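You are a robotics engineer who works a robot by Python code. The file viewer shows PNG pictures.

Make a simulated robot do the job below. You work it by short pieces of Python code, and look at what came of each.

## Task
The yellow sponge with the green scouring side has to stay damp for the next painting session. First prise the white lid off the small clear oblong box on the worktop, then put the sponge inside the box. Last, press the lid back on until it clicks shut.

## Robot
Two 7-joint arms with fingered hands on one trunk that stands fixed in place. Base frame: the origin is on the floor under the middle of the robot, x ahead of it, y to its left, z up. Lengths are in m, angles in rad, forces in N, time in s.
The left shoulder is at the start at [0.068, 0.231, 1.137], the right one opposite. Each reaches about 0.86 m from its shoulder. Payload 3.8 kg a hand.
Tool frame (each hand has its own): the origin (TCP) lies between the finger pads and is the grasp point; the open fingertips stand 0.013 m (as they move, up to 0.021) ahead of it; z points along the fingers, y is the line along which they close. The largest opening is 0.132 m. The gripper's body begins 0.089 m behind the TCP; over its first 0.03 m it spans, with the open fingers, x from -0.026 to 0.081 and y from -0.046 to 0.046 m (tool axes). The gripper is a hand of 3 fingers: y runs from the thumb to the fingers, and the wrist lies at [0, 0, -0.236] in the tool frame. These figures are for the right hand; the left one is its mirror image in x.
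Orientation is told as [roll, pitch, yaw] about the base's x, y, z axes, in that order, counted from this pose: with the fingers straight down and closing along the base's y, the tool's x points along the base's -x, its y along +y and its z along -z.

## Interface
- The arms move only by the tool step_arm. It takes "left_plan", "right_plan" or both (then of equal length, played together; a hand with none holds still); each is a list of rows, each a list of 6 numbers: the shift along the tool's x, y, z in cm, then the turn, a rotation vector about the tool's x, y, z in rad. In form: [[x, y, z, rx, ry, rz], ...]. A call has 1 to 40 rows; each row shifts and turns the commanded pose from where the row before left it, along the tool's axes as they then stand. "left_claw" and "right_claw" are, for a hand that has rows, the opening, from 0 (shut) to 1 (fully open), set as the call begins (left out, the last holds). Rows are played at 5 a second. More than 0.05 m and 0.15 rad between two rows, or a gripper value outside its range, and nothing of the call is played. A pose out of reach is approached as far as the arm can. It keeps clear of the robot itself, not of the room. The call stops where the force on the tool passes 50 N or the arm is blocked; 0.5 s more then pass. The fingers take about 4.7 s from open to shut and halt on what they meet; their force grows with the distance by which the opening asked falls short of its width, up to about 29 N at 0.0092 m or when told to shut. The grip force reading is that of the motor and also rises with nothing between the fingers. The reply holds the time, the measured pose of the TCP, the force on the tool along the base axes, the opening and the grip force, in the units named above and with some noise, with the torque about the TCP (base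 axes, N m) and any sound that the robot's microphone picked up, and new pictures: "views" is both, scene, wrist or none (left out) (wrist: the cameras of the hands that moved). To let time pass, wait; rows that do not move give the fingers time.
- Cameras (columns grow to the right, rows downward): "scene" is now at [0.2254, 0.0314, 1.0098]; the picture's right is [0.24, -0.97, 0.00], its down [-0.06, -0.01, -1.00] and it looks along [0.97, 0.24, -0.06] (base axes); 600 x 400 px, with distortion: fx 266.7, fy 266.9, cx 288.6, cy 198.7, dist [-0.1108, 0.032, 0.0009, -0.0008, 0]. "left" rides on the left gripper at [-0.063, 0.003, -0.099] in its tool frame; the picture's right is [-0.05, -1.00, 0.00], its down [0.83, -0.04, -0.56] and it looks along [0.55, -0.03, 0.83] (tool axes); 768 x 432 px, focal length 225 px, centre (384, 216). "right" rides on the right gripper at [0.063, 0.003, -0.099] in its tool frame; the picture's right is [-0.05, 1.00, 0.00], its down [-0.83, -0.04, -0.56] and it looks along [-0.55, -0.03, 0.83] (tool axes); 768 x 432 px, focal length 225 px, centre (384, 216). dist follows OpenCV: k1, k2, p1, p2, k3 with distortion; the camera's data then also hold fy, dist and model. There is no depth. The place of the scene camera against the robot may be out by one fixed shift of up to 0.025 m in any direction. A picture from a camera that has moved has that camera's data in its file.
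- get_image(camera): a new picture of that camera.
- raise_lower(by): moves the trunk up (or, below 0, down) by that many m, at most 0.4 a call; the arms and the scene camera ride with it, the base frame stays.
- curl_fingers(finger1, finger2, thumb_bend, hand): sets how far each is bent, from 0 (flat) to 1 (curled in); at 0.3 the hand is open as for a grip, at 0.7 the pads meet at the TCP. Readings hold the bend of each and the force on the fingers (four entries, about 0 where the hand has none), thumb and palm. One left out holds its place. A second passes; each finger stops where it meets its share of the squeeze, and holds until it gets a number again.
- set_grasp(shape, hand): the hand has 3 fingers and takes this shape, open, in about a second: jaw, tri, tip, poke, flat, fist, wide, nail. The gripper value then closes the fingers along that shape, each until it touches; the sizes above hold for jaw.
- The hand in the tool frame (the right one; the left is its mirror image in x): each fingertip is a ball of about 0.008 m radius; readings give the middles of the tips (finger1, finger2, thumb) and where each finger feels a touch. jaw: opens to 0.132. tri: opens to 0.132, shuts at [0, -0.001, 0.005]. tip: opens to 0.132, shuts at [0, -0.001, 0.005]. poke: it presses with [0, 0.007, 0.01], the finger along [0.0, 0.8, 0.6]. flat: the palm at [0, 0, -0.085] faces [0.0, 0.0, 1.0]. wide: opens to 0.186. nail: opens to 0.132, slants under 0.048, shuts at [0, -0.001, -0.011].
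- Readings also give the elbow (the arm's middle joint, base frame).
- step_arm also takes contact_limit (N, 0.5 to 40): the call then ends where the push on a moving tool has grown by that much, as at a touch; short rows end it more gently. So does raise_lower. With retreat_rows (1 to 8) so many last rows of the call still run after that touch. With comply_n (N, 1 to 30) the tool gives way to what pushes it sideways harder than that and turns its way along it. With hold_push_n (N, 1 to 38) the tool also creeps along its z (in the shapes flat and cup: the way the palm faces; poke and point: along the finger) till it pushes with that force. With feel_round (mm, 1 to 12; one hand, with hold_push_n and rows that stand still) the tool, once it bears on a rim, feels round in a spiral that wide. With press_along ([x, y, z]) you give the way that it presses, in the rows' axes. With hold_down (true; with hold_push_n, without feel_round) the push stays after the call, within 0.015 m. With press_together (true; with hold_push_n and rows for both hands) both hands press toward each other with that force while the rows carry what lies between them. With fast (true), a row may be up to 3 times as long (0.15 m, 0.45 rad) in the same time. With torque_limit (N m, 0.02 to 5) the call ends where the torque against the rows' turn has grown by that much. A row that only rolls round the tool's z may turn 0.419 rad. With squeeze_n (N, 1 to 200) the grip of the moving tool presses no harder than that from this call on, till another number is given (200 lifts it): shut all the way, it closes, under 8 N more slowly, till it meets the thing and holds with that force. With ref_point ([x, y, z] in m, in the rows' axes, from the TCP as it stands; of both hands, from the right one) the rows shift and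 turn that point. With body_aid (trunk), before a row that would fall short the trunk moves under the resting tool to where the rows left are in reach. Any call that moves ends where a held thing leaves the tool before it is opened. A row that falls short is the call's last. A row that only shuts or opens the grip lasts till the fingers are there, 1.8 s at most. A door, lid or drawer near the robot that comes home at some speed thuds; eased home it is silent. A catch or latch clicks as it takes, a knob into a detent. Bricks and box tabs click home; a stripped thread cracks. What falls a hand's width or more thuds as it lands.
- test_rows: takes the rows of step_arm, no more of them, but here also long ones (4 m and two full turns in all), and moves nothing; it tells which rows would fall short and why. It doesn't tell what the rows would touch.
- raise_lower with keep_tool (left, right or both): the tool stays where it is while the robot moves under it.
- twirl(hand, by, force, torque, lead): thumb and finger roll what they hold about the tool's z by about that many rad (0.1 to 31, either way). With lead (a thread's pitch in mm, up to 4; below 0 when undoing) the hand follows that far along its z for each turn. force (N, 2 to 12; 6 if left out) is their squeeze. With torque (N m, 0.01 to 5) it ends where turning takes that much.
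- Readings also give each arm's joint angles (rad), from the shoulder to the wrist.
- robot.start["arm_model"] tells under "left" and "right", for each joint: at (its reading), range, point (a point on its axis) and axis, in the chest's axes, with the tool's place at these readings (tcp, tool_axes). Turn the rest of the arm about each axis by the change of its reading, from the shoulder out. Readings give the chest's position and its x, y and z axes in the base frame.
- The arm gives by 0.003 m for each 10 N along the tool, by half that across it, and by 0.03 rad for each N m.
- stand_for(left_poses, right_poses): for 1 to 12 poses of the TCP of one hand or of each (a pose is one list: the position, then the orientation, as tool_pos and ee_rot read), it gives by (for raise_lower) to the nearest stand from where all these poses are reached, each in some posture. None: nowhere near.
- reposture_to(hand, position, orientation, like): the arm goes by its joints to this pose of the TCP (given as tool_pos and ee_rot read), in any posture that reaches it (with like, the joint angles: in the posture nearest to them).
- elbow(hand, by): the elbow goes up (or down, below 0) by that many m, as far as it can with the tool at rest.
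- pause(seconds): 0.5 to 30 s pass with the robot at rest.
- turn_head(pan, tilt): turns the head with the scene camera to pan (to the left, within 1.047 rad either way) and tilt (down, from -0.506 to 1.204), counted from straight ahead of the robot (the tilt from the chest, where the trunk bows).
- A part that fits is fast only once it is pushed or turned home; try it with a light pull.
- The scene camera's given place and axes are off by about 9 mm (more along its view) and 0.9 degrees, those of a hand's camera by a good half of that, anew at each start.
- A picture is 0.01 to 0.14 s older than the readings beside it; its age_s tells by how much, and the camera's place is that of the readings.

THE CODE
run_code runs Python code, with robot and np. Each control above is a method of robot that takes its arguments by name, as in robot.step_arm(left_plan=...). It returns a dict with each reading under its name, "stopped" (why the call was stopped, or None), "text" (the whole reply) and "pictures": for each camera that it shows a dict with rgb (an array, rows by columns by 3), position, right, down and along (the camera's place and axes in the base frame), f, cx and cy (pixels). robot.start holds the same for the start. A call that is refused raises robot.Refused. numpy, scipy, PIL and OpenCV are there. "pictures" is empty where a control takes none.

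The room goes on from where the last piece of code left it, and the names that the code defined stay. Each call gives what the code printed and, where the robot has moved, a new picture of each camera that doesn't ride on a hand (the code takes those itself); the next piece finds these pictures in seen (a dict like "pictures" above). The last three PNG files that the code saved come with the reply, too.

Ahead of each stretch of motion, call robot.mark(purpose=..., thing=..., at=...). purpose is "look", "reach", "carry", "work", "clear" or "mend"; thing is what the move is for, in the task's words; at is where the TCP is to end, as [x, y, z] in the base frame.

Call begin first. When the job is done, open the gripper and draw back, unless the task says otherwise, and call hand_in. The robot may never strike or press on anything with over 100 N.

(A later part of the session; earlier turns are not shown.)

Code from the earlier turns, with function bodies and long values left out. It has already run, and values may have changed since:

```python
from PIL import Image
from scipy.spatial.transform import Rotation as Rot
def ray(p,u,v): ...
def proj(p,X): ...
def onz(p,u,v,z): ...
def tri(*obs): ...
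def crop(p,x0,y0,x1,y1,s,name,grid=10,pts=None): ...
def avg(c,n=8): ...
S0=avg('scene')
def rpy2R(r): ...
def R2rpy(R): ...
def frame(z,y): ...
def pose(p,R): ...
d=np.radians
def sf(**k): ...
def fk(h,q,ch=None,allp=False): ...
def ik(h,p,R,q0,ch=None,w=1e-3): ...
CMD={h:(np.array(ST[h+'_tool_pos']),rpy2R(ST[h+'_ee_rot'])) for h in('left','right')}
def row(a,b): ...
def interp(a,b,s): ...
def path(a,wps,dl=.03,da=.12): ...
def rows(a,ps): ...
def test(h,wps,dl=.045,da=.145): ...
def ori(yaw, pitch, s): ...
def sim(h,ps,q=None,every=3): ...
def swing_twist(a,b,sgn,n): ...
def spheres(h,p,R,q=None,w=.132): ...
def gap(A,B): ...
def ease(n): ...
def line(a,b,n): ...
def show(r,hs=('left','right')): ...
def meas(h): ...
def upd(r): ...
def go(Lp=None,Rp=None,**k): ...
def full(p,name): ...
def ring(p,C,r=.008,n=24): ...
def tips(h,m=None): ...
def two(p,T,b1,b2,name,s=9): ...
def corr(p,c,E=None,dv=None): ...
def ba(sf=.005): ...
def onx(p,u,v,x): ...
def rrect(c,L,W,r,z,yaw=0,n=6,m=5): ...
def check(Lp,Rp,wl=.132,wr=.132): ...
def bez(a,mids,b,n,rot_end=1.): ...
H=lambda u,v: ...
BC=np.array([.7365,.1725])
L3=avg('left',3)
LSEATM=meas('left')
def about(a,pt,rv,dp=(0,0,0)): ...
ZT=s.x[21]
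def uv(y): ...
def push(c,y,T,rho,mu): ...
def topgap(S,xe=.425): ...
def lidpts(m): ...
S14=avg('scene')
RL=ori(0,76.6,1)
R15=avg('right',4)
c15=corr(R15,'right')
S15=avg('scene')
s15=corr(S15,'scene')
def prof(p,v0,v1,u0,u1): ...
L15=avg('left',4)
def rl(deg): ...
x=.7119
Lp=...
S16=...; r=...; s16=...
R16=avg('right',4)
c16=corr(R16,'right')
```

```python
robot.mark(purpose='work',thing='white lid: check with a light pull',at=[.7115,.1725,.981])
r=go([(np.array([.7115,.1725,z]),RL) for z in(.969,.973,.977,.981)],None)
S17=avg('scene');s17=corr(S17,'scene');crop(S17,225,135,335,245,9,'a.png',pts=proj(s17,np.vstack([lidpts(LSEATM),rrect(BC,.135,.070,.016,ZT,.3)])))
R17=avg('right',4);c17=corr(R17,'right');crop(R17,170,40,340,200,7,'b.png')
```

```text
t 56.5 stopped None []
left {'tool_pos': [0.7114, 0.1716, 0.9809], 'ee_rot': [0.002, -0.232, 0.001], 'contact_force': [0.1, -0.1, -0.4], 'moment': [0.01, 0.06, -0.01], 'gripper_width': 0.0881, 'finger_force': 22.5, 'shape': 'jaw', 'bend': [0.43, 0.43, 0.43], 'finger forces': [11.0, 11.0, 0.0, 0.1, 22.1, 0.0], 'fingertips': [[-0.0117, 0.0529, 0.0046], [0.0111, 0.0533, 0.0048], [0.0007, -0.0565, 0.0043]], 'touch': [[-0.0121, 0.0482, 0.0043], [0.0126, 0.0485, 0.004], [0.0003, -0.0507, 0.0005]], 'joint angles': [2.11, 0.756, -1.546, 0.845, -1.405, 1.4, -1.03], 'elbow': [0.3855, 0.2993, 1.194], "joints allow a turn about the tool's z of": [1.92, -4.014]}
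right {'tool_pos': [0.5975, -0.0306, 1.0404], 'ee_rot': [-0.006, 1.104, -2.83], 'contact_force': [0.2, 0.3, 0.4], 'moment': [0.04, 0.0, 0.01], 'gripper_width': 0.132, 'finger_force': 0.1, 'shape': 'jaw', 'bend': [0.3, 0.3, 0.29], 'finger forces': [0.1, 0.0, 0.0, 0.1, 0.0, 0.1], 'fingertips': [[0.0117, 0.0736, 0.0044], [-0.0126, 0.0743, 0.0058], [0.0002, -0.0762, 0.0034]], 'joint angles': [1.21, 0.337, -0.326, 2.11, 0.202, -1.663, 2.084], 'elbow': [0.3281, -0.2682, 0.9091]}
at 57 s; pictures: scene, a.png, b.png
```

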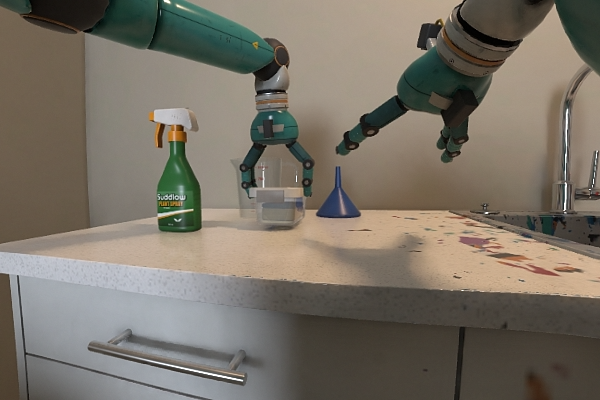

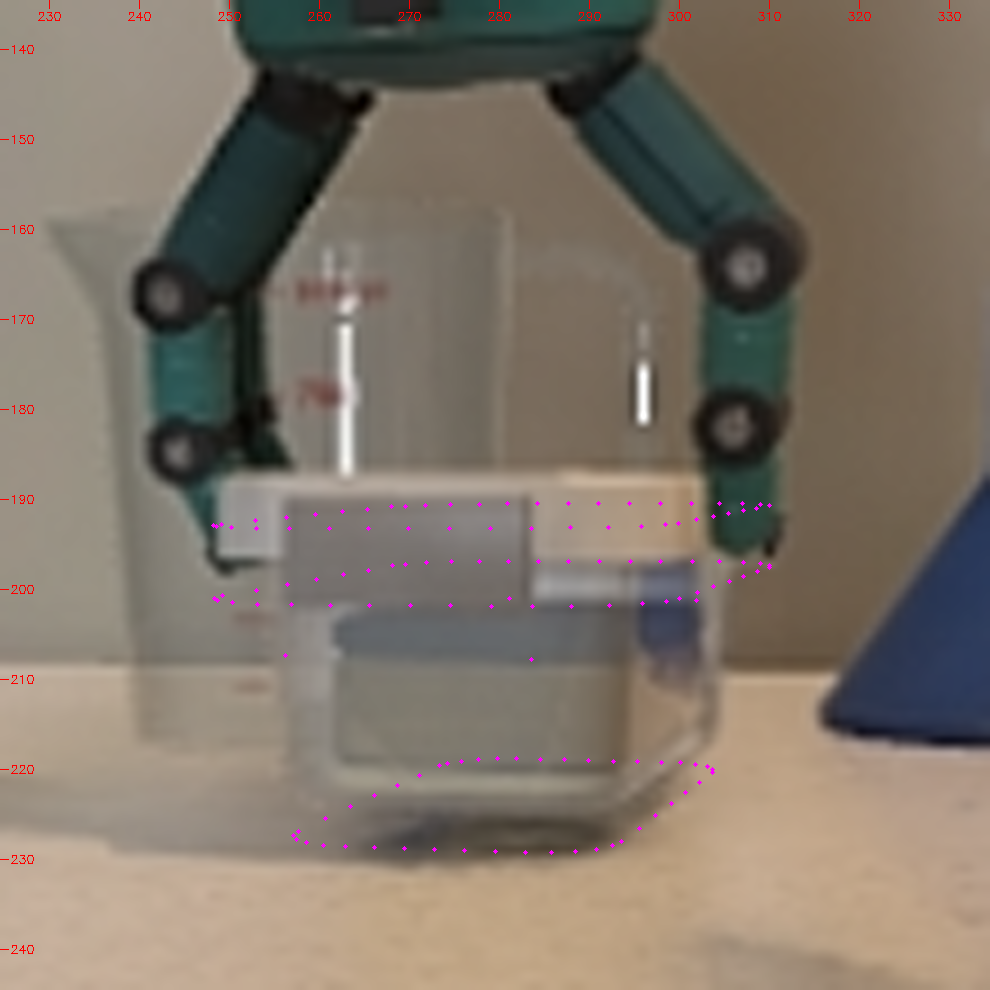

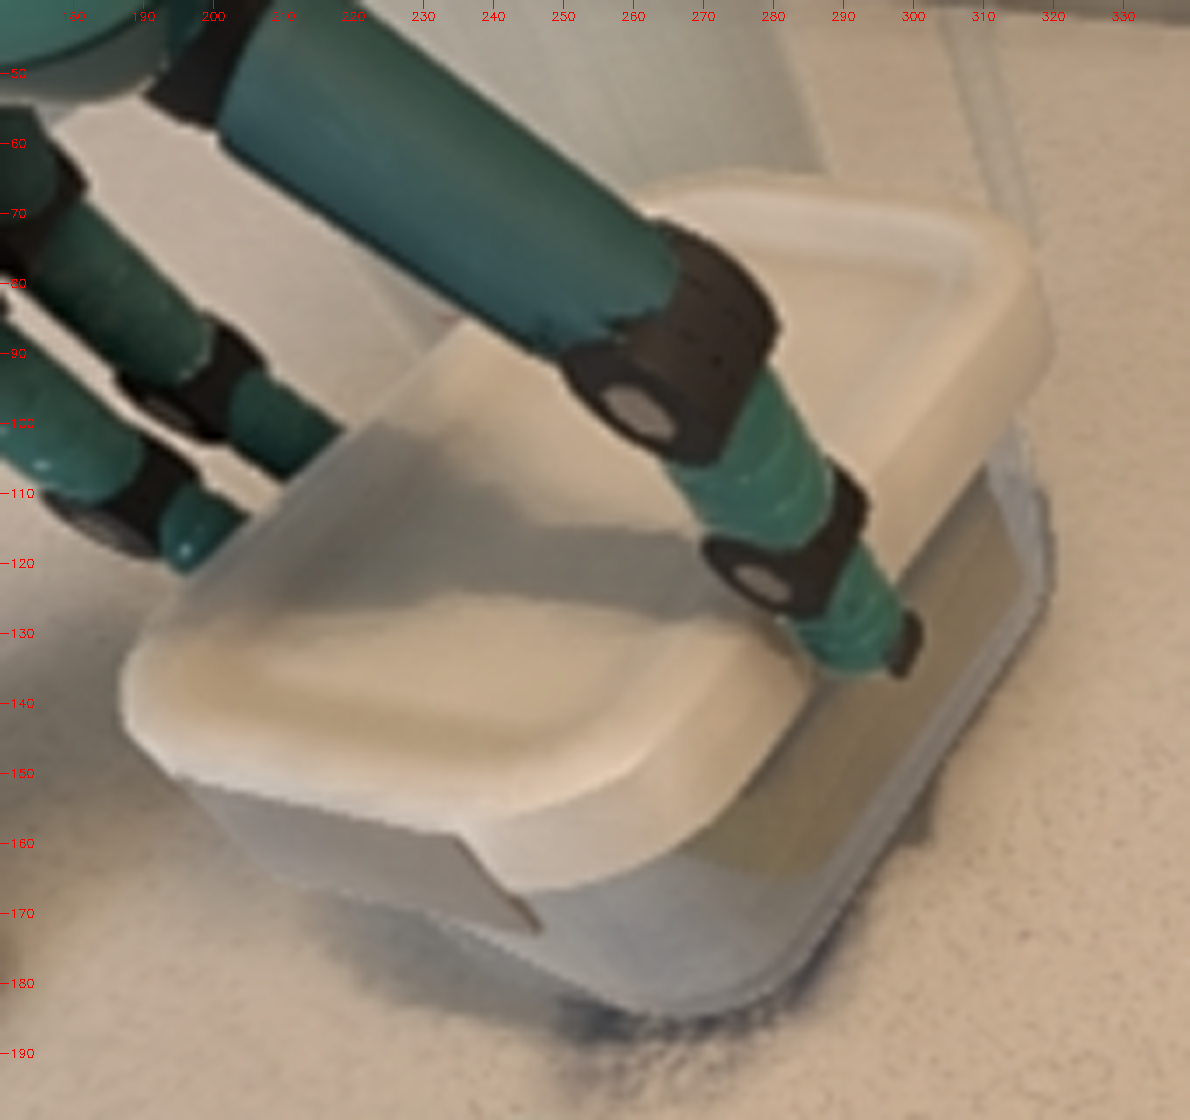

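```python
robot.mark(purpose='carry',thing='closed box: back down on the worktop',at=[.7115,.1725,.971])
r=go([(np.array([.7115,.1725,z]),RL) for z in(.977,.9735,.971)],None)
LEND=(np.array([.62,.155,1.15]),ori(0,75,1))
Lp=[CMD['left']]*5+bez(CMD['left'],[[.705,.1725,1.08]],LEND,10)
check(Lp,None,.125,.132)
robot.mark(purpose='clear',thing='white lid: let go and draw back',at=list(LEND[0]))
r=go(Lp,None,left_claw=.95)
S18=avg('scene');s18=corr(S18,'scene');L18=avg('left',4);R18=avg('right',4)
crop(np.vstack([S0['rgb'][100:245,140:440],S18['rgb'][100:245,140:440]]),0,0,300,290,4,'a.png',grid=0)
crop(np.hstack([S0['rgb'][180:240,240:320],S18['rgb'][180:240,240:320]]),0,0,160,60,9,'b.png',grid=0)
crop(R18,170,40,340,200,6,'c.png',pts=proj(corr(R18,'right'),lidpts(LSEATM)))
```

```text
t 57.4 stopped None []
left {'tool_pos': [0.7125, 0.172, 0.9726], 'ee_rot': [0.002, -0.234, 0.003], 'contact_force': [0.5, 0.6, 0.8], 'moment': [-0.05, 0.0, 0.03], 'gripper_width': 0.0881, 'finger_force': 21.9, 'shape': 'jaw', 'bend': [0.43, 0.43, 0.43], 'finger forces': [11.1, 11.0, 0.0, 0.0, 21.9, 0.0], 'fingertips': [[-0.0117, 0.0529, 0.0046], [0.0111, 0.0533, 0.0048], [0.0007, -0.0565, 0.0043]], 'touch': [[-0.0122, 0.0478, 0.0048], [0.0103, 0.0481, 0.0045], [-0.0001, -0.0498, 0.0013]], 'joint angles': [2.096, 0.757, -1.548, 0.855, -1.41, 1.382, -1.023], 'elbow': [0.3838, 0.2987, 1.1885], "joints allow a turn about the tool's z of": [1.92, -4.014]}
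right {'tool_pos': [0.5974, -0.0305, 1.0402], 'ee_rot': [-0.006, 1.104, -2.83], 'contact_force': [0.4, -0.3, 0.2], 'moment': [0.0, 0.0, -0.02], 'gripper_width': 0.132, 'finger_force': 0.1, 'shape': 'jaw', 'bend': [0.3, 0.3, 0.29], 'finger forces': [0.0, 0.1, 0.1, 0.0, 0.1, 0.0], 'fingertips': [[0.0117, 0.0736, 0.0044], [-0.0126, 0.0743, 0.0058], [0.0002, -0.0762, 0.0034]], 'joint angles': [1.208, 0.337, -0.326, 2.11, 0.202, -1.663, 2.084], 'elbow': [0.3281, -0.2682, 0.9091]}
gaps hands,bottle,jug,funnel,top [ 0.092   0.0515  0.0525  0.1278 -0.0489] [11 10  0  0  0]
L [ 2.3974  0.9432 -1.4841  1.1599 -1.3253  1.6582 -0.8279] [[0.3382 0.3339 1.2848]
 [0.5588 0.155  1.3783]]
R [ 1.2172  0.3355 -0.3258  2.095   0.2051 -1.6625  2.0811] [[ 0.3278 -0.2664  0.9129]
 [ 0.3997 -0.0951  1.1473]]
every row is in reach
left fingertips at the last pose, as now bent (base frame): [[0.633, 0.208, 1.149], [0.61, 0.208, 1.143], [0.621, 0.099, 1.146]]
t 62.1 stopped None []
left {'tool_pos': [0.62, 0.1552, 1.1489], 'ee_rot': [0.003, -0.257, -0.002], 'contact_force': [0.3, -0.1, 0.5], 'moment': [0.01, -0.03, -0.01], 'gripper_width': 0.1254, 'finger_force': 0.0, 'shape': 'jaw', 'bend': [0.32, 0.32, 0.32], 'finger forces': [0.1, 0.0, 0.1, 0.1, 0.0, 0.1], 'fingertips': [[-0.0115, 0.0707, 0.0041], [0.0123, 0.0708, 0.0046], [0.0003, -0.0717, 0.0042]], 'joint angles': [2.409, 0.942, -1.506, 1.162, -1.311, 1.655, -0.829], 'elbow': [0.3375, 0.334, 1.2884], "joints allow a turn about the tool's z of": [2.094, -3.84]}
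right {'tool_pos': [0.5973, -0.0309, 1.0387], 'ee_rot': [-0.006, 1.104, -2.83], 'contact_force': [1.2, 1.1, -0.8], 'moment': [0.0, -0.01, 0.01], 'gripper_width': 0.132, 'finger_force': 0.0, 'shape': 'jaw', 'bend': [0.3, 0.3, 0.29], 'finger forces': [0.0, 0.1, 0.0, 0.0, 0.0, 0.0], 'fingertips': [[0.0117, 0.0736, 0.0044], [-0.0126, 0.0743, 0.0058], [0.0002, -0.0762, 0.0034]], 'joint angles': [1.208, 0.337, -0.326, 2.11, 0.202, -1.663, 2.084], 'elbow': [0.3281, -0.2682, 0.9091]}
at 62 s; pictures: scene, a.png, b.png, c.png
```

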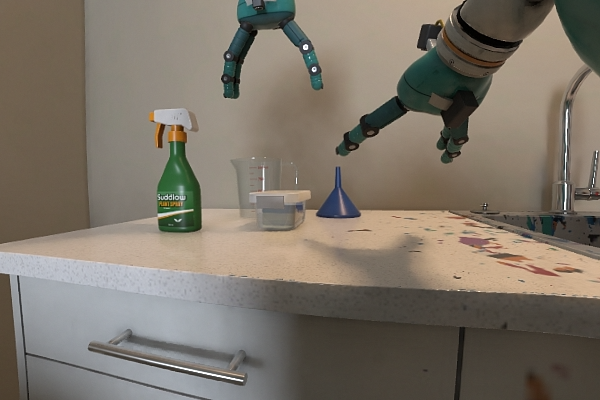

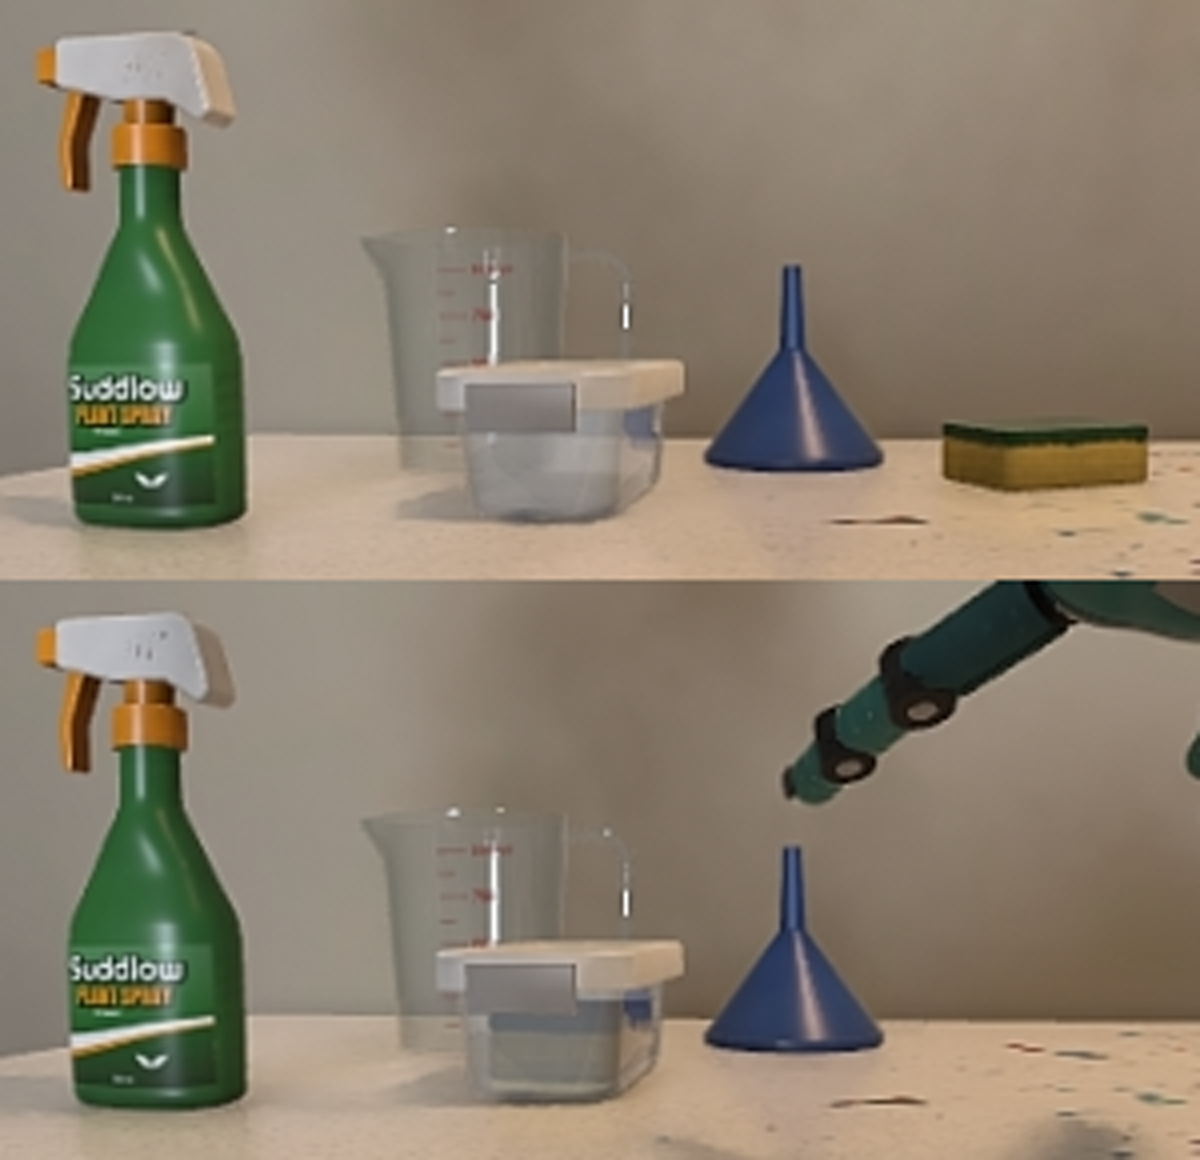

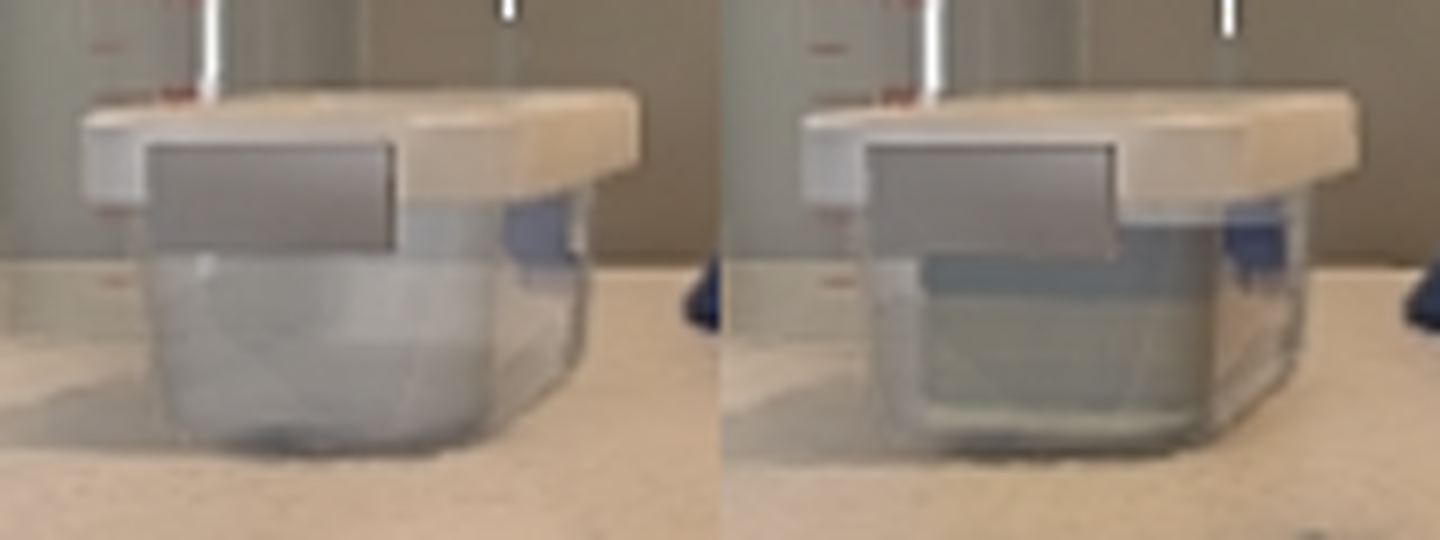

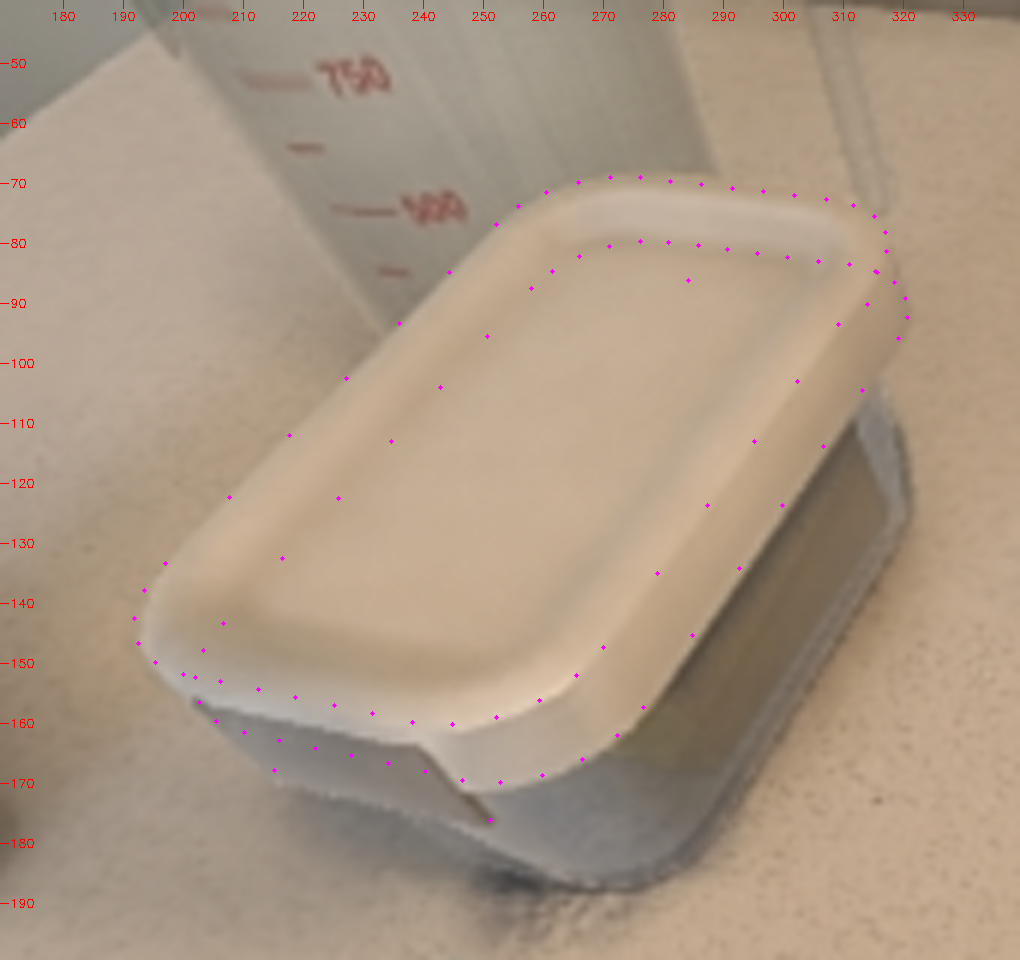

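Request:
hand_in()

```text
Handed in.
```

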